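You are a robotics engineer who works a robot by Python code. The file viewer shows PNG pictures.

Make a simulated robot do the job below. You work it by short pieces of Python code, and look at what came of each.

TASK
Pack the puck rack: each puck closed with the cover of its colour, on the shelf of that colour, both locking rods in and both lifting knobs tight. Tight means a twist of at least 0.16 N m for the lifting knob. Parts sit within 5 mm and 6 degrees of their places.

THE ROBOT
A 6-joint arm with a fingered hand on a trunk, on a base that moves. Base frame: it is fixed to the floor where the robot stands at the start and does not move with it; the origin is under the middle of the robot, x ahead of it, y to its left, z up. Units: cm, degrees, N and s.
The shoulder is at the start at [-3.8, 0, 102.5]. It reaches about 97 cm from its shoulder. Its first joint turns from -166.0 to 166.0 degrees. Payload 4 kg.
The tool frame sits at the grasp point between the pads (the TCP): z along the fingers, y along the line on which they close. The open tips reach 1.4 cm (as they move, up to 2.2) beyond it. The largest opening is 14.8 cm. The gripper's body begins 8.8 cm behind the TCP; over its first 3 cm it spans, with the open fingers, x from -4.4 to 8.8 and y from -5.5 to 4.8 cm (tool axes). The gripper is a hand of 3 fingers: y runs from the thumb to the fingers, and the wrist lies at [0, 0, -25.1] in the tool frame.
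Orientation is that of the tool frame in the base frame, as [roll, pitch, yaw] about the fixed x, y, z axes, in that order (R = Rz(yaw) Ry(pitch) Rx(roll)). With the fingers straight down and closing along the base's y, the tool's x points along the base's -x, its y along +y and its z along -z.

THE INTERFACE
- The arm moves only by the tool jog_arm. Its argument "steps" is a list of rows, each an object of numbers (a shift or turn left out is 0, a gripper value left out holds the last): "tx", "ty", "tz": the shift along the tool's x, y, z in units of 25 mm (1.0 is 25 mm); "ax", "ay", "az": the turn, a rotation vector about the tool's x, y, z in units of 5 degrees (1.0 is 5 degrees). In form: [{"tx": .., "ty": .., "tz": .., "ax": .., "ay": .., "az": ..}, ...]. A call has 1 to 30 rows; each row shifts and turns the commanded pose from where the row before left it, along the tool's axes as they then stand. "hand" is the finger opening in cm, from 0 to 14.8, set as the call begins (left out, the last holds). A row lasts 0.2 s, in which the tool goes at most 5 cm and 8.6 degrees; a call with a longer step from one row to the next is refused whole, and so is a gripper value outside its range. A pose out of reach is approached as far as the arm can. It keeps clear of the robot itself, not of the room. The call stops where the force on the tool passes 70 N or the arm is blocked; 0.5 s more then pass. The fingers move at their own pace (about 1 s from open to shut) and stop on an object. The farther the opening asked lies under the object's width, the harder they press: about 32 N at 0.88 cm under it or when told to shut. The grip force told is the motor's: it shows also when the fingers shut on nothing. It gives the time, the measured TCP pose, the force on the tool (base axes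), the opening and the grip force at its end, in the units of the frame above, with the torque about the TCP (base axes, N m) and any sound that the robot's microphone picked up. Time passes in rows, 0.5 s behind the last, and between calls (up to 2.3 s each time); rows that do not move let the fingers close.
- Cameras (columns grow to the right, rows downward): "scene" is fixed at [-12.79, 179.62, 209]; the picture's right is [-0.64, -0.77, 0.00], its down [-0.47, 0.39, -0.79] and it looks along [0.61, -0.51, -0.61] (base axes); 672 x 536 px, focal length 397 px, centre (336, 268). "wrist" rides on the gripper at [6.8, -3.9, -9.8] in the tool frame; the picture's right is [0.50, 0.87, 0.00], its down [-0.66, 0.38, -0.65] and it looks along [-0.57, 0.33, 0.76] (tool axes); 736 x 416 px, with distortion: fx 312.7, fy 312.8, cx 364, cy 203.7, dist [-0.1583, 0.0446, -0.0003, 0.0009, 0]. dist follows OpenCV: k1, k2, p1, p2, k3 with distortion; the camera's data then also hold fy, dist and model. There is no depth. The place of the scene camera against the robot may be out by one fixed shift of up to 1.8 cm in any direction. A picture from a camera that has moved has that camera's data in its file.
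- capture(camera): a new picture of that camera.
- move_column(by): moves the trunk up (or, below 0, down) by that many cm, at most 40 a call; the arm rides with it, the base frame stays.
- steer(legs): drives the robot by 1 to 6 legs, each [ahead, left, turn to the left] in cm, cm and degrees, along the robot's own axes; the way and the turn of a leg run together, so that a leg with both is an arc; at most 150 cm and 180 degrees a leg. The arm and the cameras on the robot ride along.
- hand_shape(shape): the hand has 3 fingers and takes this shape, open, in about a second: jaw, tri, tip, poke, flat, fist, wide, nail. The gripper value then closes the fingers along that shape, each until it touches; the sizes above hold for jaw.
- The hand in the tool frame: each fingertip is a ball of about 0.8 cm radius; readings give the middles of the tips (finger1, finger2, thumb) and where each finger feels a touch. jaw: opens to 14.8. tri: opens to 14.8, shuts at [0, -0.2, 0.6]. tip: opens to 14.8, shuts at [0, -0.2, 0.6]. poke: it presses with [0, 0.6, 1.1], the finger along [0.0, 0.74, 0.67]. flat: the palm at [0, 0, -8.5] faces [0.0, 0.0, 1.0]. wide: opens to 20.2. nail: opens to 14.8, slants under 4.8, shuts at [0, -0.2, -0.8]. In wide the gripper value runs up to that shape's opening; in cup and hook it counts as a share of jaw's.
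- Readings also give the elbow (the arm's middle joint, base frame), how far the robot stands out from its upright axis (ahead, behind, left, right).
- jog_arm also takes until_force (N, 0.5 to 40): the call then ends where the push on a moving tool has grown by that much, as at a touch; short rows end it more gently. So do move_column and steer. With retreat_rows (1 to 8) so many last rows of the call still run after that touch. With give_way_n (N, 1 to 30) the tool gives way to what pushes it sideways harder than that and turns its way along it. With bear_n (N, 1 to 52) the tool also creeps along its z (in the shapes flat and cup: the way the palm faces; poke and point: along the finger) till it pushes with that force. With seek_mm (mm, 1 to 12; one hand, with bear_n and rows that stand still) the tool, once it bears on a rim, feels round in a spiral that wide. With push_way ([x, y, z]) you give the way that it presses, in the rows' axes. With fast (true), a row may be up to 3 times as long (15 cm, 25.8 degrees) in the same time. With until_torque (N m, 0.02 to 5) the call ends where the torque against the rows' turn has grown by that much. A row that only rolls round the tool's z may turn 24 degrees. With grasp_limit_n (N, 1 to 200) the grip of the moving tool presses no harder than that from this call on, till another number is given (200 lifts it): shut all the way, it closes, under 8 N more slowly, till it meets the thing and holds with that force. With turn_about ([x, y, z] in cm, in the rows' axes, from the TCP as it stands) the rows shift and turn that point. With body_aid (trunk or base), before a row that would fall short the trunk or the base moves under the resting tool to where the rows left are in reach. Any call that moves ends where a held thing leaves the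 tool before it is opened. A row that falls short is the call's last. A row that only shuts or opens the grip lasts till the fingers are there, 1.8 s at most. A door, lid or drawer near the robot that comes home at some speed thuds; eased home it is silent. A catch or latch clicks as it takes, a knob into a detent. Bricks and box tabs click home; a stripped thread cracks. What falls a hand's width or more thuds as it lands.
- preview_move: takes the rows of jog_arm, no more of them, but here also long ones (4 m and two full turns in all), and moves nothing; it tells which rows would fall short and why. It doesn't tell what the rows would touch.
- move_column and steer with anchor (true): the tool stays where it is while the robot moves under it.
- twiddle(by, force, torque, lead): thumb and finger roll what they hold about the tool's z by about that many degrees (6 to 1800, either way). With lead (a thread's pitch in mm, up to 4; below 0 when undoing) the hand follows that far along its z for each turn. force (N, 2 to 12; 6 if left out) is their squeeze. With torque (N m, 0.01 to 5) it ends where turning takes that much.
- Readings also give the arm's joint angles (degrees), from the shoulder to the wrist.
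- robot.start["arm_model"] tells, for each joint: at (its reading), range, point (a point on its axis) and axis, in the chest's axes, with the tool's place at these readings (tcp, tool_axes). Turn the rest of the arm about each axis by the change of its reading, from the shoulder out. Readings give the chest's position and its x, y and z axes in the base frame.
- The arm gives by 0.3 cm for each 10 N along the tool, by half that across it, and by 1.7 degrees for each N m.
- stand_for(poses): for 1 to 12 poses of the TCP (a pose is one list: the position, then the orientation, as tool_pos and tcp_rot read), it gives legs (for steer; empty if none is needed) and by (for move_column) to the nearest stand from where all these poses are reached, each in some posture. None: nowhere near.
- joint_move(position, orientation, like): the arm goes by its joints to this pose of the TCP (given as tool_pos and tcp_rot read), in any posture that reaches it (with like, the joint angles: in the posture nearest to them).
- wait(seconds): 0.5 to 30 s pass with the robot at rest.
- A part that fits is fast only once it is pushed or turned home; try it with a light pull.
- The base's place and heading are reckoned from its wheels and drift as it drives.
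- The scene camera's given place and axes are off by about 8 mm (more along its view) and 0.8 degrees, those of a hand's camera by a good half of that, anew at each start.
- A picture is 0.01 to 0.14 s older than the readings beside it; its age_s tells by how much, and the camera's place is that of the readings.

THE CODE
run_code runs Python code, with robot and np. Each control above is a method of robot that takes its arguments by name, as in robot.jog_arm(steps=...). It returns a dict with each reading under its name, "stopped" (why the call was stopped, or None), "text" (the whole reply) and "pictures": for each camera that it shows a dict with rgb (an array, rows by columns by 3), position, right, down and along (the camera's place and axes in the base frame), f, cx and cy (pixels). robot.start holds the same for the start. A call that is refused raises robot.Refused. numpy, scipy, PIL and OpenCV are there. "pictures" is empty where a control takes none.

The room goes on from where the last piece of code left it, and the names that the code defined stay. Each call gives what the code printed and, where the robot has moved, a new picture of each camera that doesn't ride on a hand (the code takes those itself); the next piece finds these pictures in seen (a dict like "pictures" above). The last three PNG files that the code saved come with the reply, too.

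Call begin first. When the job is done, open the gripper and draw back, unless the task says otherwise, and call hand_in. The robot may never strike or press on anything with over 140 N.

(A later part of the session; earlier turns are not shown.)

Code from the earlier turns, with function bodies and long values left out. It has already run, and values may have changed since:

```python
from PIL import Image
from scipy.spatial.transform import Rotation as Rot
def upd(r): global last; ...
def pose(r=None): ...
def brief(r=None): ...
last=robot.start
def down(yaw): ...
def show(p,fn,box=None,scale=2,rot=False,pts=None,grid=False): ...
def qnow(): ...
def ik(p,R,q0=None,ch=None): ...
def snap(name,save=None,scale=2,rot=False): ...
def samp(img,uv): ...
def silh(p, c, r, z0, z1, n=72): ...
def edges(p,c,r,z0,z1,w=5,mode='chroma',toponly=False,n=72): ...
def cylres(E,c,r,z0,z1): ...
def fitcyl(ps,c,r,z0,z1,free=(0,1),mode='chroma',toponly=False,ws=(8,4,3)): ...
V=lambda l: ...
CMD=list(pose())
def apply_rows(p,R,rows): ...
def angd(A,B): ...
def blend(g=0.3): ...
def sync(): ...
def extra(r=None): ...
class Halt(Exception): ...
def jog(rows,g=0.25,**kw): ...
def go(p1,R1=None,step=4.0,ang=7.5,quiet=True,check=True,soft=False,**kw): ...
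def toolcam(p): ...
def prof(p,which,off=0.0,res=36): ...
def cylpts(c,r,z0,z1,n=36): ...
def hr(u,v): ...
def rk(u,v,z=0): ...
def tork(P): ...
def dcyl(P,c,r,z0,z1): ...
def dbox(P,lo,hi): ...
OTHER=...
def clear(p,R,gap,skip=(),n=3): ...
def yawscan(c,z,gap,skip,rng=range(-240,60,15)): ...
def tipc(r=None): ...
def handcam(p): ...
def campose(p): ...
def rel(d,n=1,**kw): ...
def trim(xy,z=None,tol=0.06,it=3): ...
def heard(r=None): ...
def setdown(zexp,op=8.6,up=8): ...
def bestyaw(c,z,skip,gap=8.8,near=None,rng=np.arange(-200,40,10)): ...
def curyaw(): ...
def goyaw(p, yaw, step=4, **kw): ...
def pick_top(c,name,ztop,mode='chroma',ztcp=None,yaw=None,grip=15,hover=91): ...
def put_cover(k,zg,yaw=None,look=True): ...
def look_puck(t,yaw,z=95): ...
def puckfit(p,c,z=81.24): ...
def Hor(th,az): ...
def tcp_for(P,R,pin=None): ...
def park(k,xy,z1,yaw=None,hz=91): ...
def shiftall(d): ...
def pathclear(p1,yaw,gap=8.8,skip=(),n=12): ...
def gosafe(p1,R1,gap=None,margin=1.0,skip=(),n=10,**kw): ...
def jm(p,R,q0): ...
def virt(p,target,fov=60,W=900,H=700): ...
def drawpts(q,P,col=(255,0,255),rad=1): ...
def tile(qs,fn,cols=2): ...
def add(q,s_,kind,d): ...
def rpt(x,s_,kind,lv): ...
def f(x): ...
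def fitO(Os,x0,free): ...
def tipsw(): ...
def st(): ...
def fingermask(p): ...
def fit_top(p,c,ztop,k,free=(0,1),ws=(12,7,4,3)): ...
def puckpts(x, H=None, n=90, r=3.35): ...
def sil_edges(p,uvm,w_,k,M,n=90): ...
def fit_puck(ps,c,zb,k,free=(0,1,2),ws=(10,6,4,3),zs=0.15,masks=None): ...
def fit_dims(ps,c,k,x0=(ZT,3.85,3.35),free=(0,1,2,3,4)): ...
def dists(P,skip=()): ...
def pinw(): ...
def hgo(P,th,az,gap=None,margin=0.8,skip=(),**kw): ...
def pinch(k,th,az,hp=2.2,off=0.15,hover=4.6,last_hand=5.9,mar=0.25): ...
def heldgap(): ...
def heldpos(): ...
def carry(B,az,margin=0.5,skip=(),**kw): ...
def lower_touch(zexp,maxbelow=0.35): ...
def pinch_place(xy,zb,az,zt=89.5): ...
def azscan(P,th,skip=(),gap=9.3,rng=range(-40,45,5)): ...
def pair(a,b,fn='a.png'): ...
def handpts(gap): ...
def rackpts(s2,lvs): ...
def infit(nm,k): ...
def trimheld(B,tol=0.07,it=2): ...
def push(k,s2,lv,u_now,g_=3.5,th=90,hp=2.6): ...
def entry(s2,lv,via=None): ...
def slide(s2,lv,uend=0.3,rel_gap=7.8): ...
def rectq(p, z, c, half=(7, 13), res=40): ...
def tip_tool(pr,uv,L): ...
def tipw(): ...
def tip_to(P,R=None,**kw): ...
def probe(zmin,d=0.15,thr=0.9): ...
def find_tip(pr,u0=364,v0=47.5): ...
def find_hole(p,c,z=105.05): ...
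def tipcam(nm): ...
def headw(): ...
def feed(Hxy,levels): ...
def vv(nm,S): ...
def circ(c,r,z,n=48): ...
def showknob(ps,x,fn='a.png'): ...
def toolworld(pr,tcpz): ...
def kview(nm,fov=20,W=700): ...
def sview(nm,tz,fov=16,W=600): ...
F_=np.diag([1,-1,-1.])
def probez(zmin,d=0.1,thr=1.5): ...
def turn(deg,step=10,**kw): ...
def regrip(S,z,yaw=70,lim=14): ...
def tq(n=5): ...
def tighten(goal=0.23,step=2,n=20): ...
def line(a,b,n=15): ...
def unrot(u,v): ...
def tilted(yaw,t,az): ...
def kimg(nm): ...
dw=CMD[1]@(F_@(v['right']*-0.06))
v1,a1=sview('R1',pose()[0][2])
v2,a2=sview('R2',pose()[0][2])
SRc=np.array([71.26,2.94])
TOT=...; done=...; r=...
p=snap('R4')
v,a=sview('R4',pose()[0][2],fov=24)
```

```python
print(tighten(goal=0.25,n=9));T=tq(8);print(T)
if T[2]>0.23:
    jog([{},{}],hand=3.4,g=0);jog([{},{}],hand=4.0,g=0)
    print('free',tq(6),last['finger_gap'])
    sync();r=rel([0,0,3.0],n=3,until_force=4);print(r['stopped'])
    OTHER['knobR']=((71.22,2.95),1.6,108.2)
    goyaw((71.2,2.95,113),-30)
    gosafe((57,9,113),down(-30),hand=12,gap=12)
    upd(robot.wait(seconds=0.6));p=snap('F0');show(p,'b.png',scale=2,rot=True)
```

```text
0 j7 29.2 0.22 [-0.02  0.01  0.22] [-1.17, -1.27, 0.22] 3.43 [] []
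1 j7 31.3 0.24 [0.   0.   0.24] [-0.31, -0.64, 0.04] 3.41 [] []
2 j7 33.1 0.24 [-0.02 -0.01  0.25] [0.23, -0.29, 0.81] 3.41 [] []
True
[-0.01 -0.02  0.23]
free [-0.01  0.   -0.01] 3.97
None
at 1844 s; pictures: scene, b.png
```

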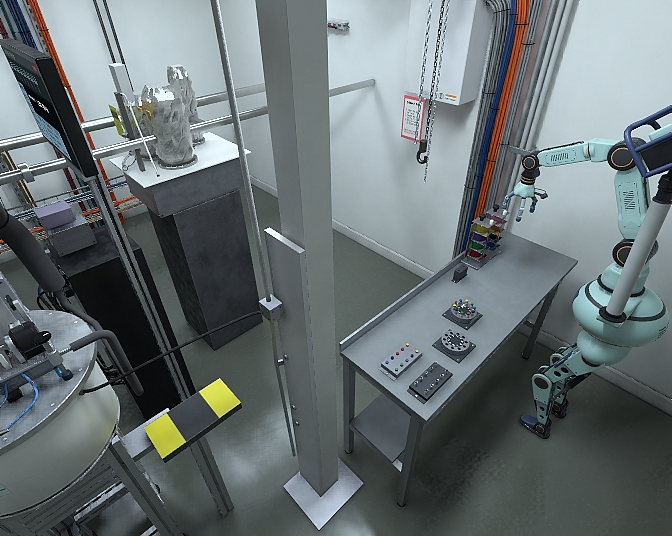

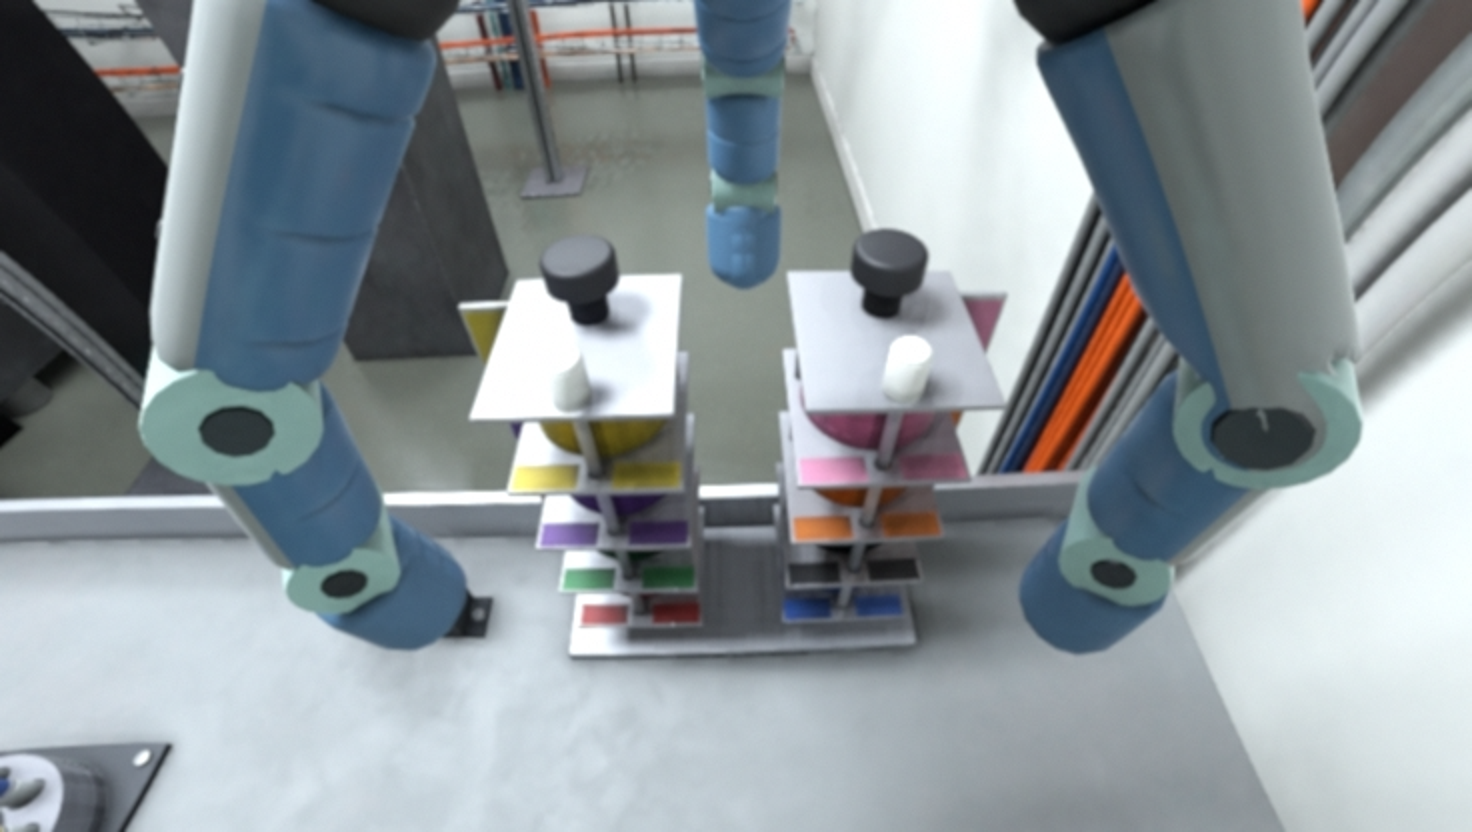

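```python
gosafe((48,9,108),down(-30),gap=12)
gosafe((47,9,92),down(-30),gap=12)
Rt=Rot.from_rotvec([0,-np.radians(35),0]).as_matrix()@down(-30)
try:
    gosafe((48,9,92),Rt,gap=12)
except Halt as e: print(e)
upd(robot.wait(seconds=0.6));p=snap('F1');show(p,'b.png',scale=2,rot=True)
v=virt(p,rk(1,0,94),fov=66,W=1100,H=1000);Image.fromarray(v['rgb']).save('a.png');brief()
```

```text
would fall short: row 3, 4, 5 (row 3: the arm can't take that pose from this posture; short by 0.2 cm and 7.0 degrees; the last pose is in reach with the trunk moved by -10.0 cm; with body_aid the robot looks for a place from which the rows are in reach)
fingertips at the last pose, as now bent (base frame): [[45.7, 14.9, 89.6], [53.9, 9.1, 95.4], [45.6, 3.2, 89.6]]
t 1847.2 pos [46.94, 8.89, 92.07] rot [179.9, 0.0, 149.8] F [1.1, 0.7, 0.0] T [-0.02, 0.01, 0.03] gap 11.59 grip 0.0 stop None
at 1847 s; pictures: scene, b.png, a.png
```

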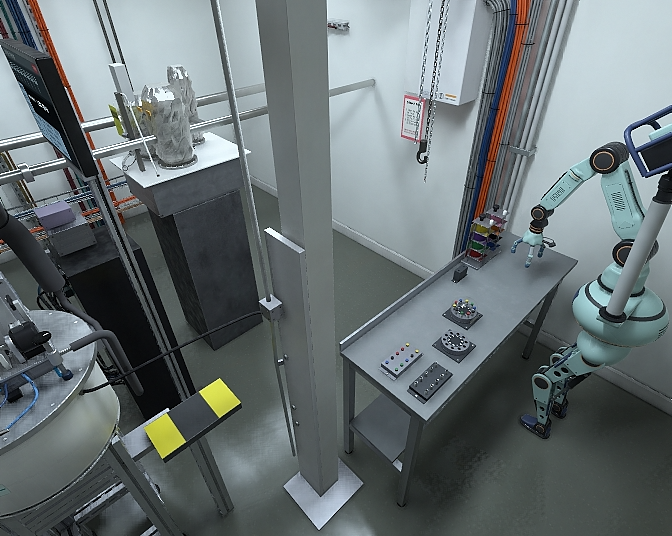

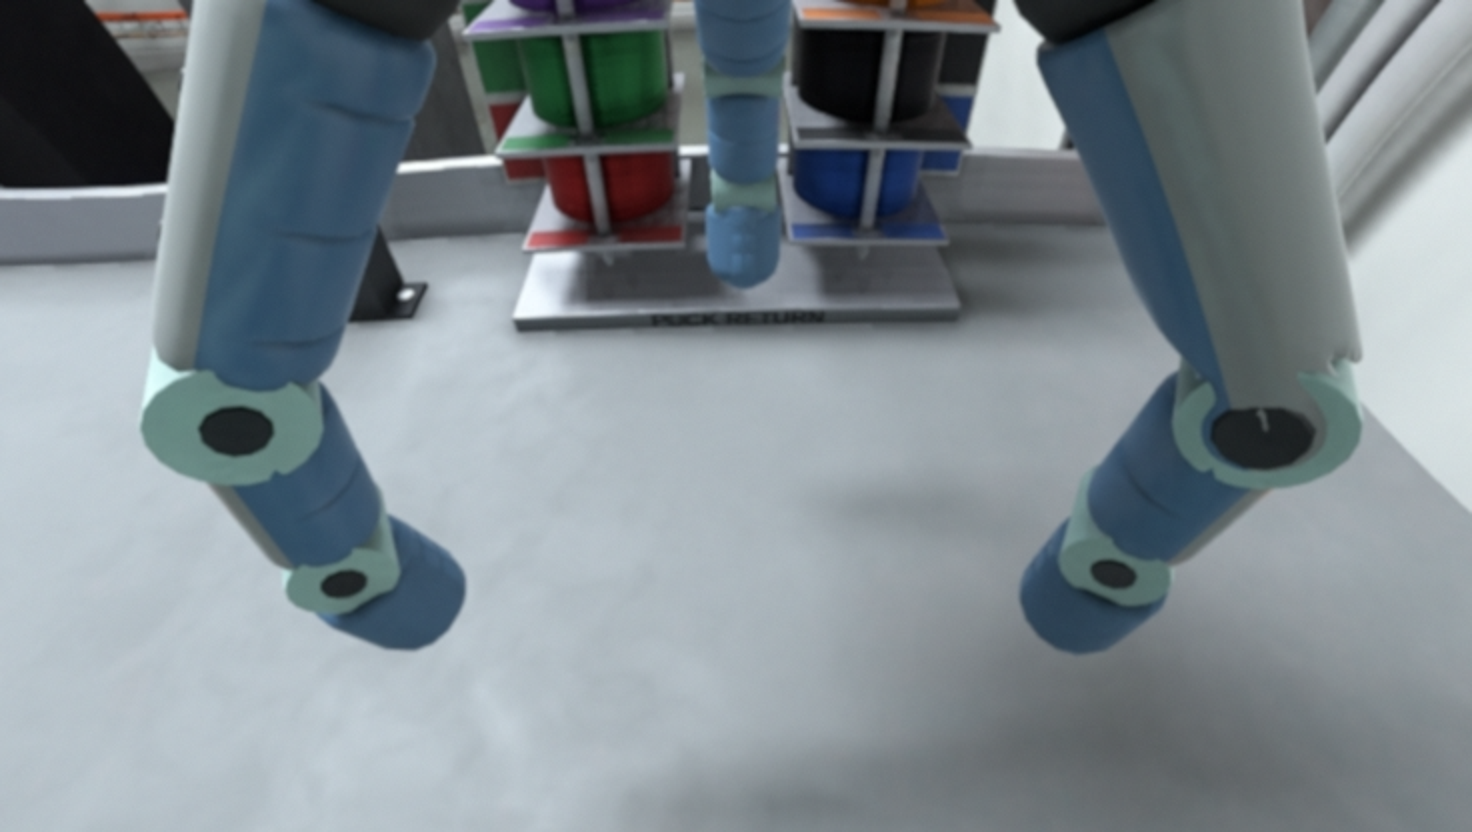

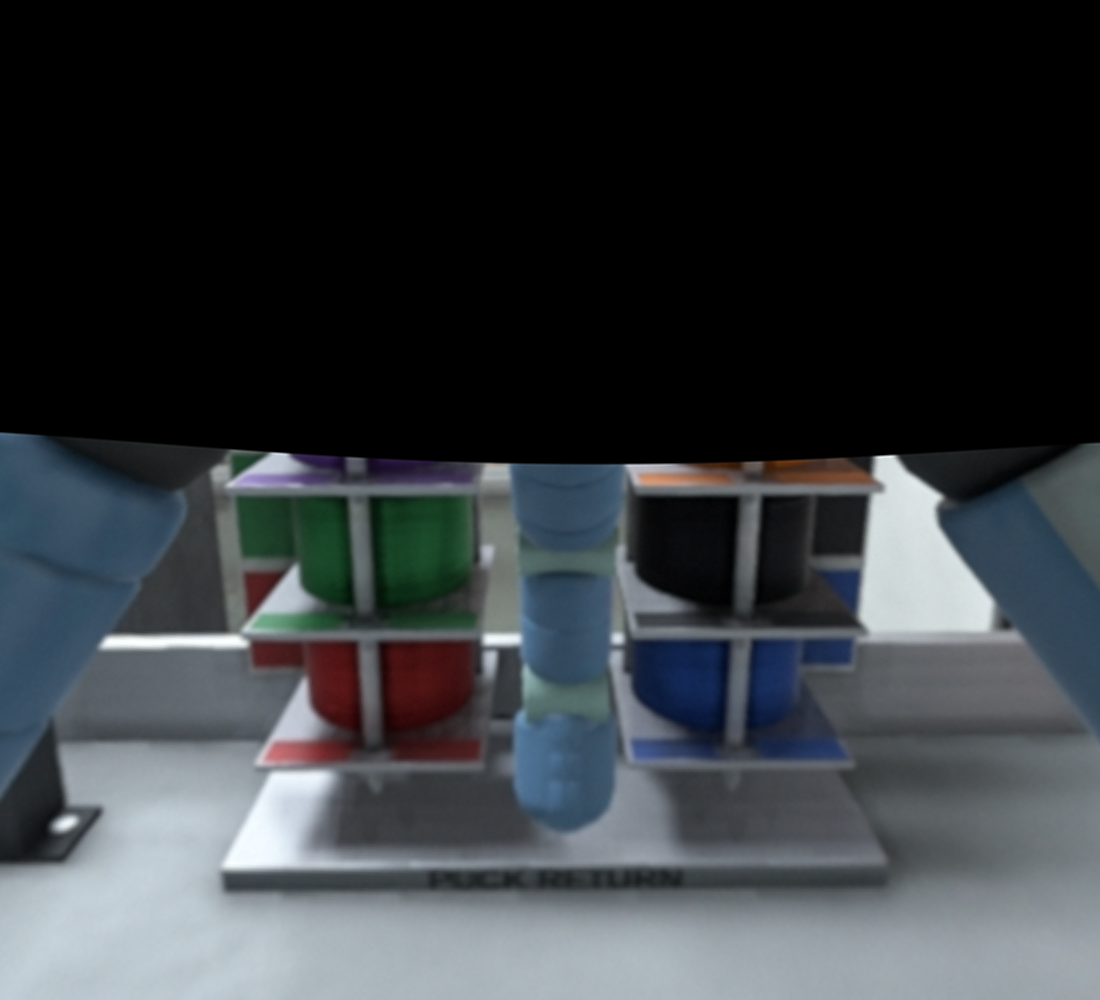

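```python
gosafe((47,9,103),down(-30),gap=12)
upd(robot.wait(seconds=0.6));p=snap('F2');show(p,'a.png',box=(200,220,530,416),scale=4,rot=True)
gosafe((45,9,112),down(-30),gap=12)
upd(robot.wait(seconds=0.6));p=snap('F3');show(p,'b.png',box=(200,190,530,416),scale=4,rot=True);brief()
```

```text
t 1850.6 pos [45.17, 9.17, 112.14] rot [179.9, 0.0, 149.8] F [0.6, -1.0, -0.4] T [0.0, 0.02, -0.01] gap 11.59 grip 0.1 stop None
at 1851 s; pictures: scene, a.png, b.png
```

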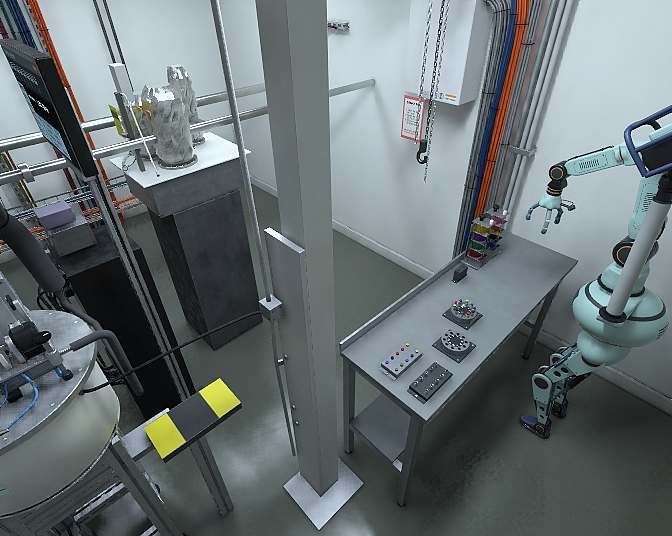

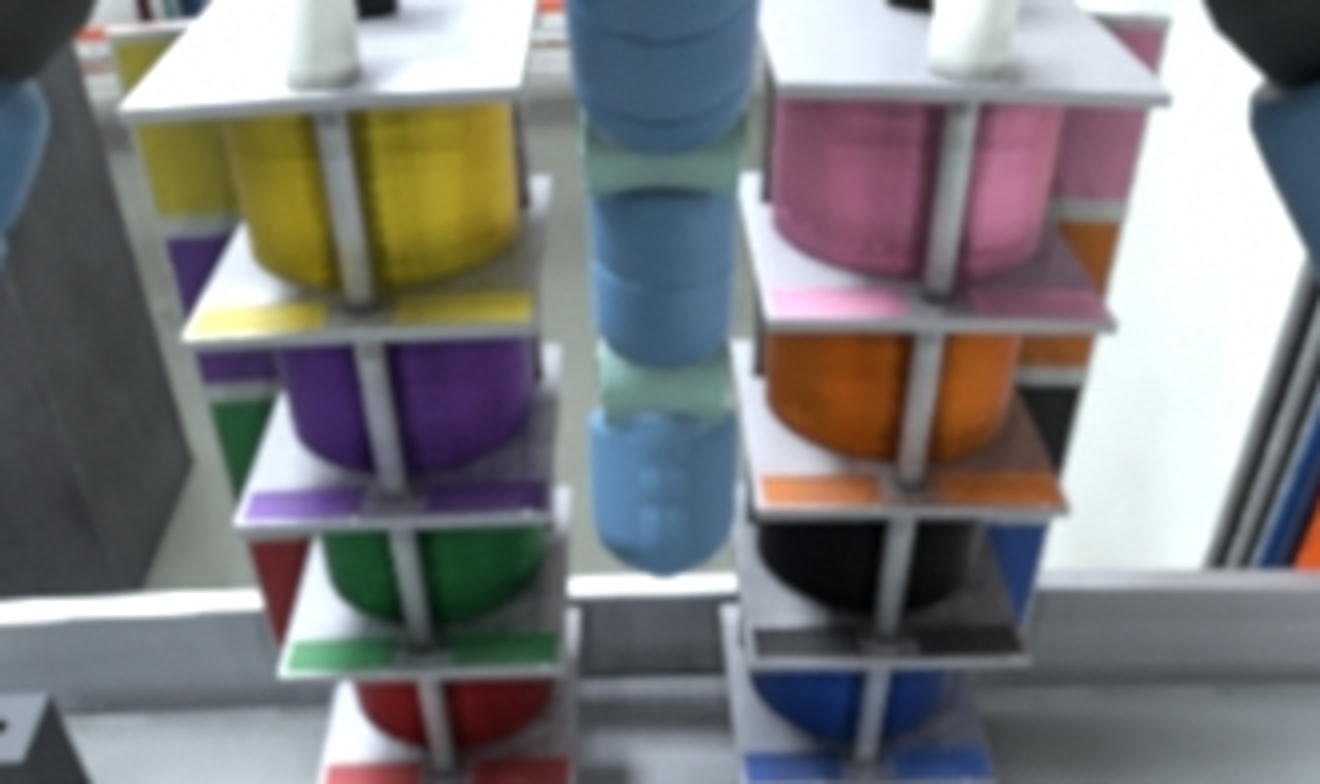

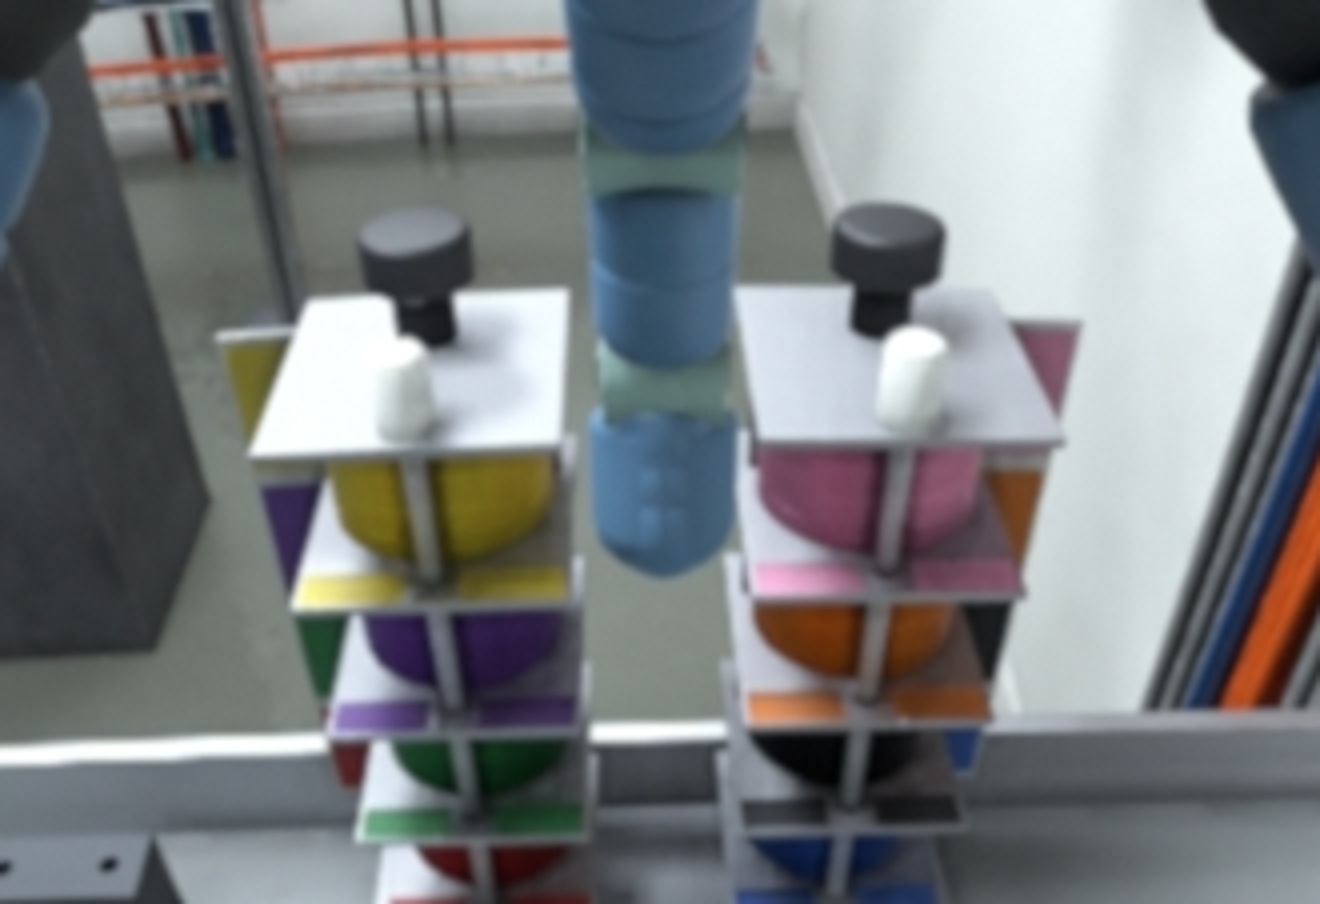

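Request:
hand_in()

```text
Handed in.
```

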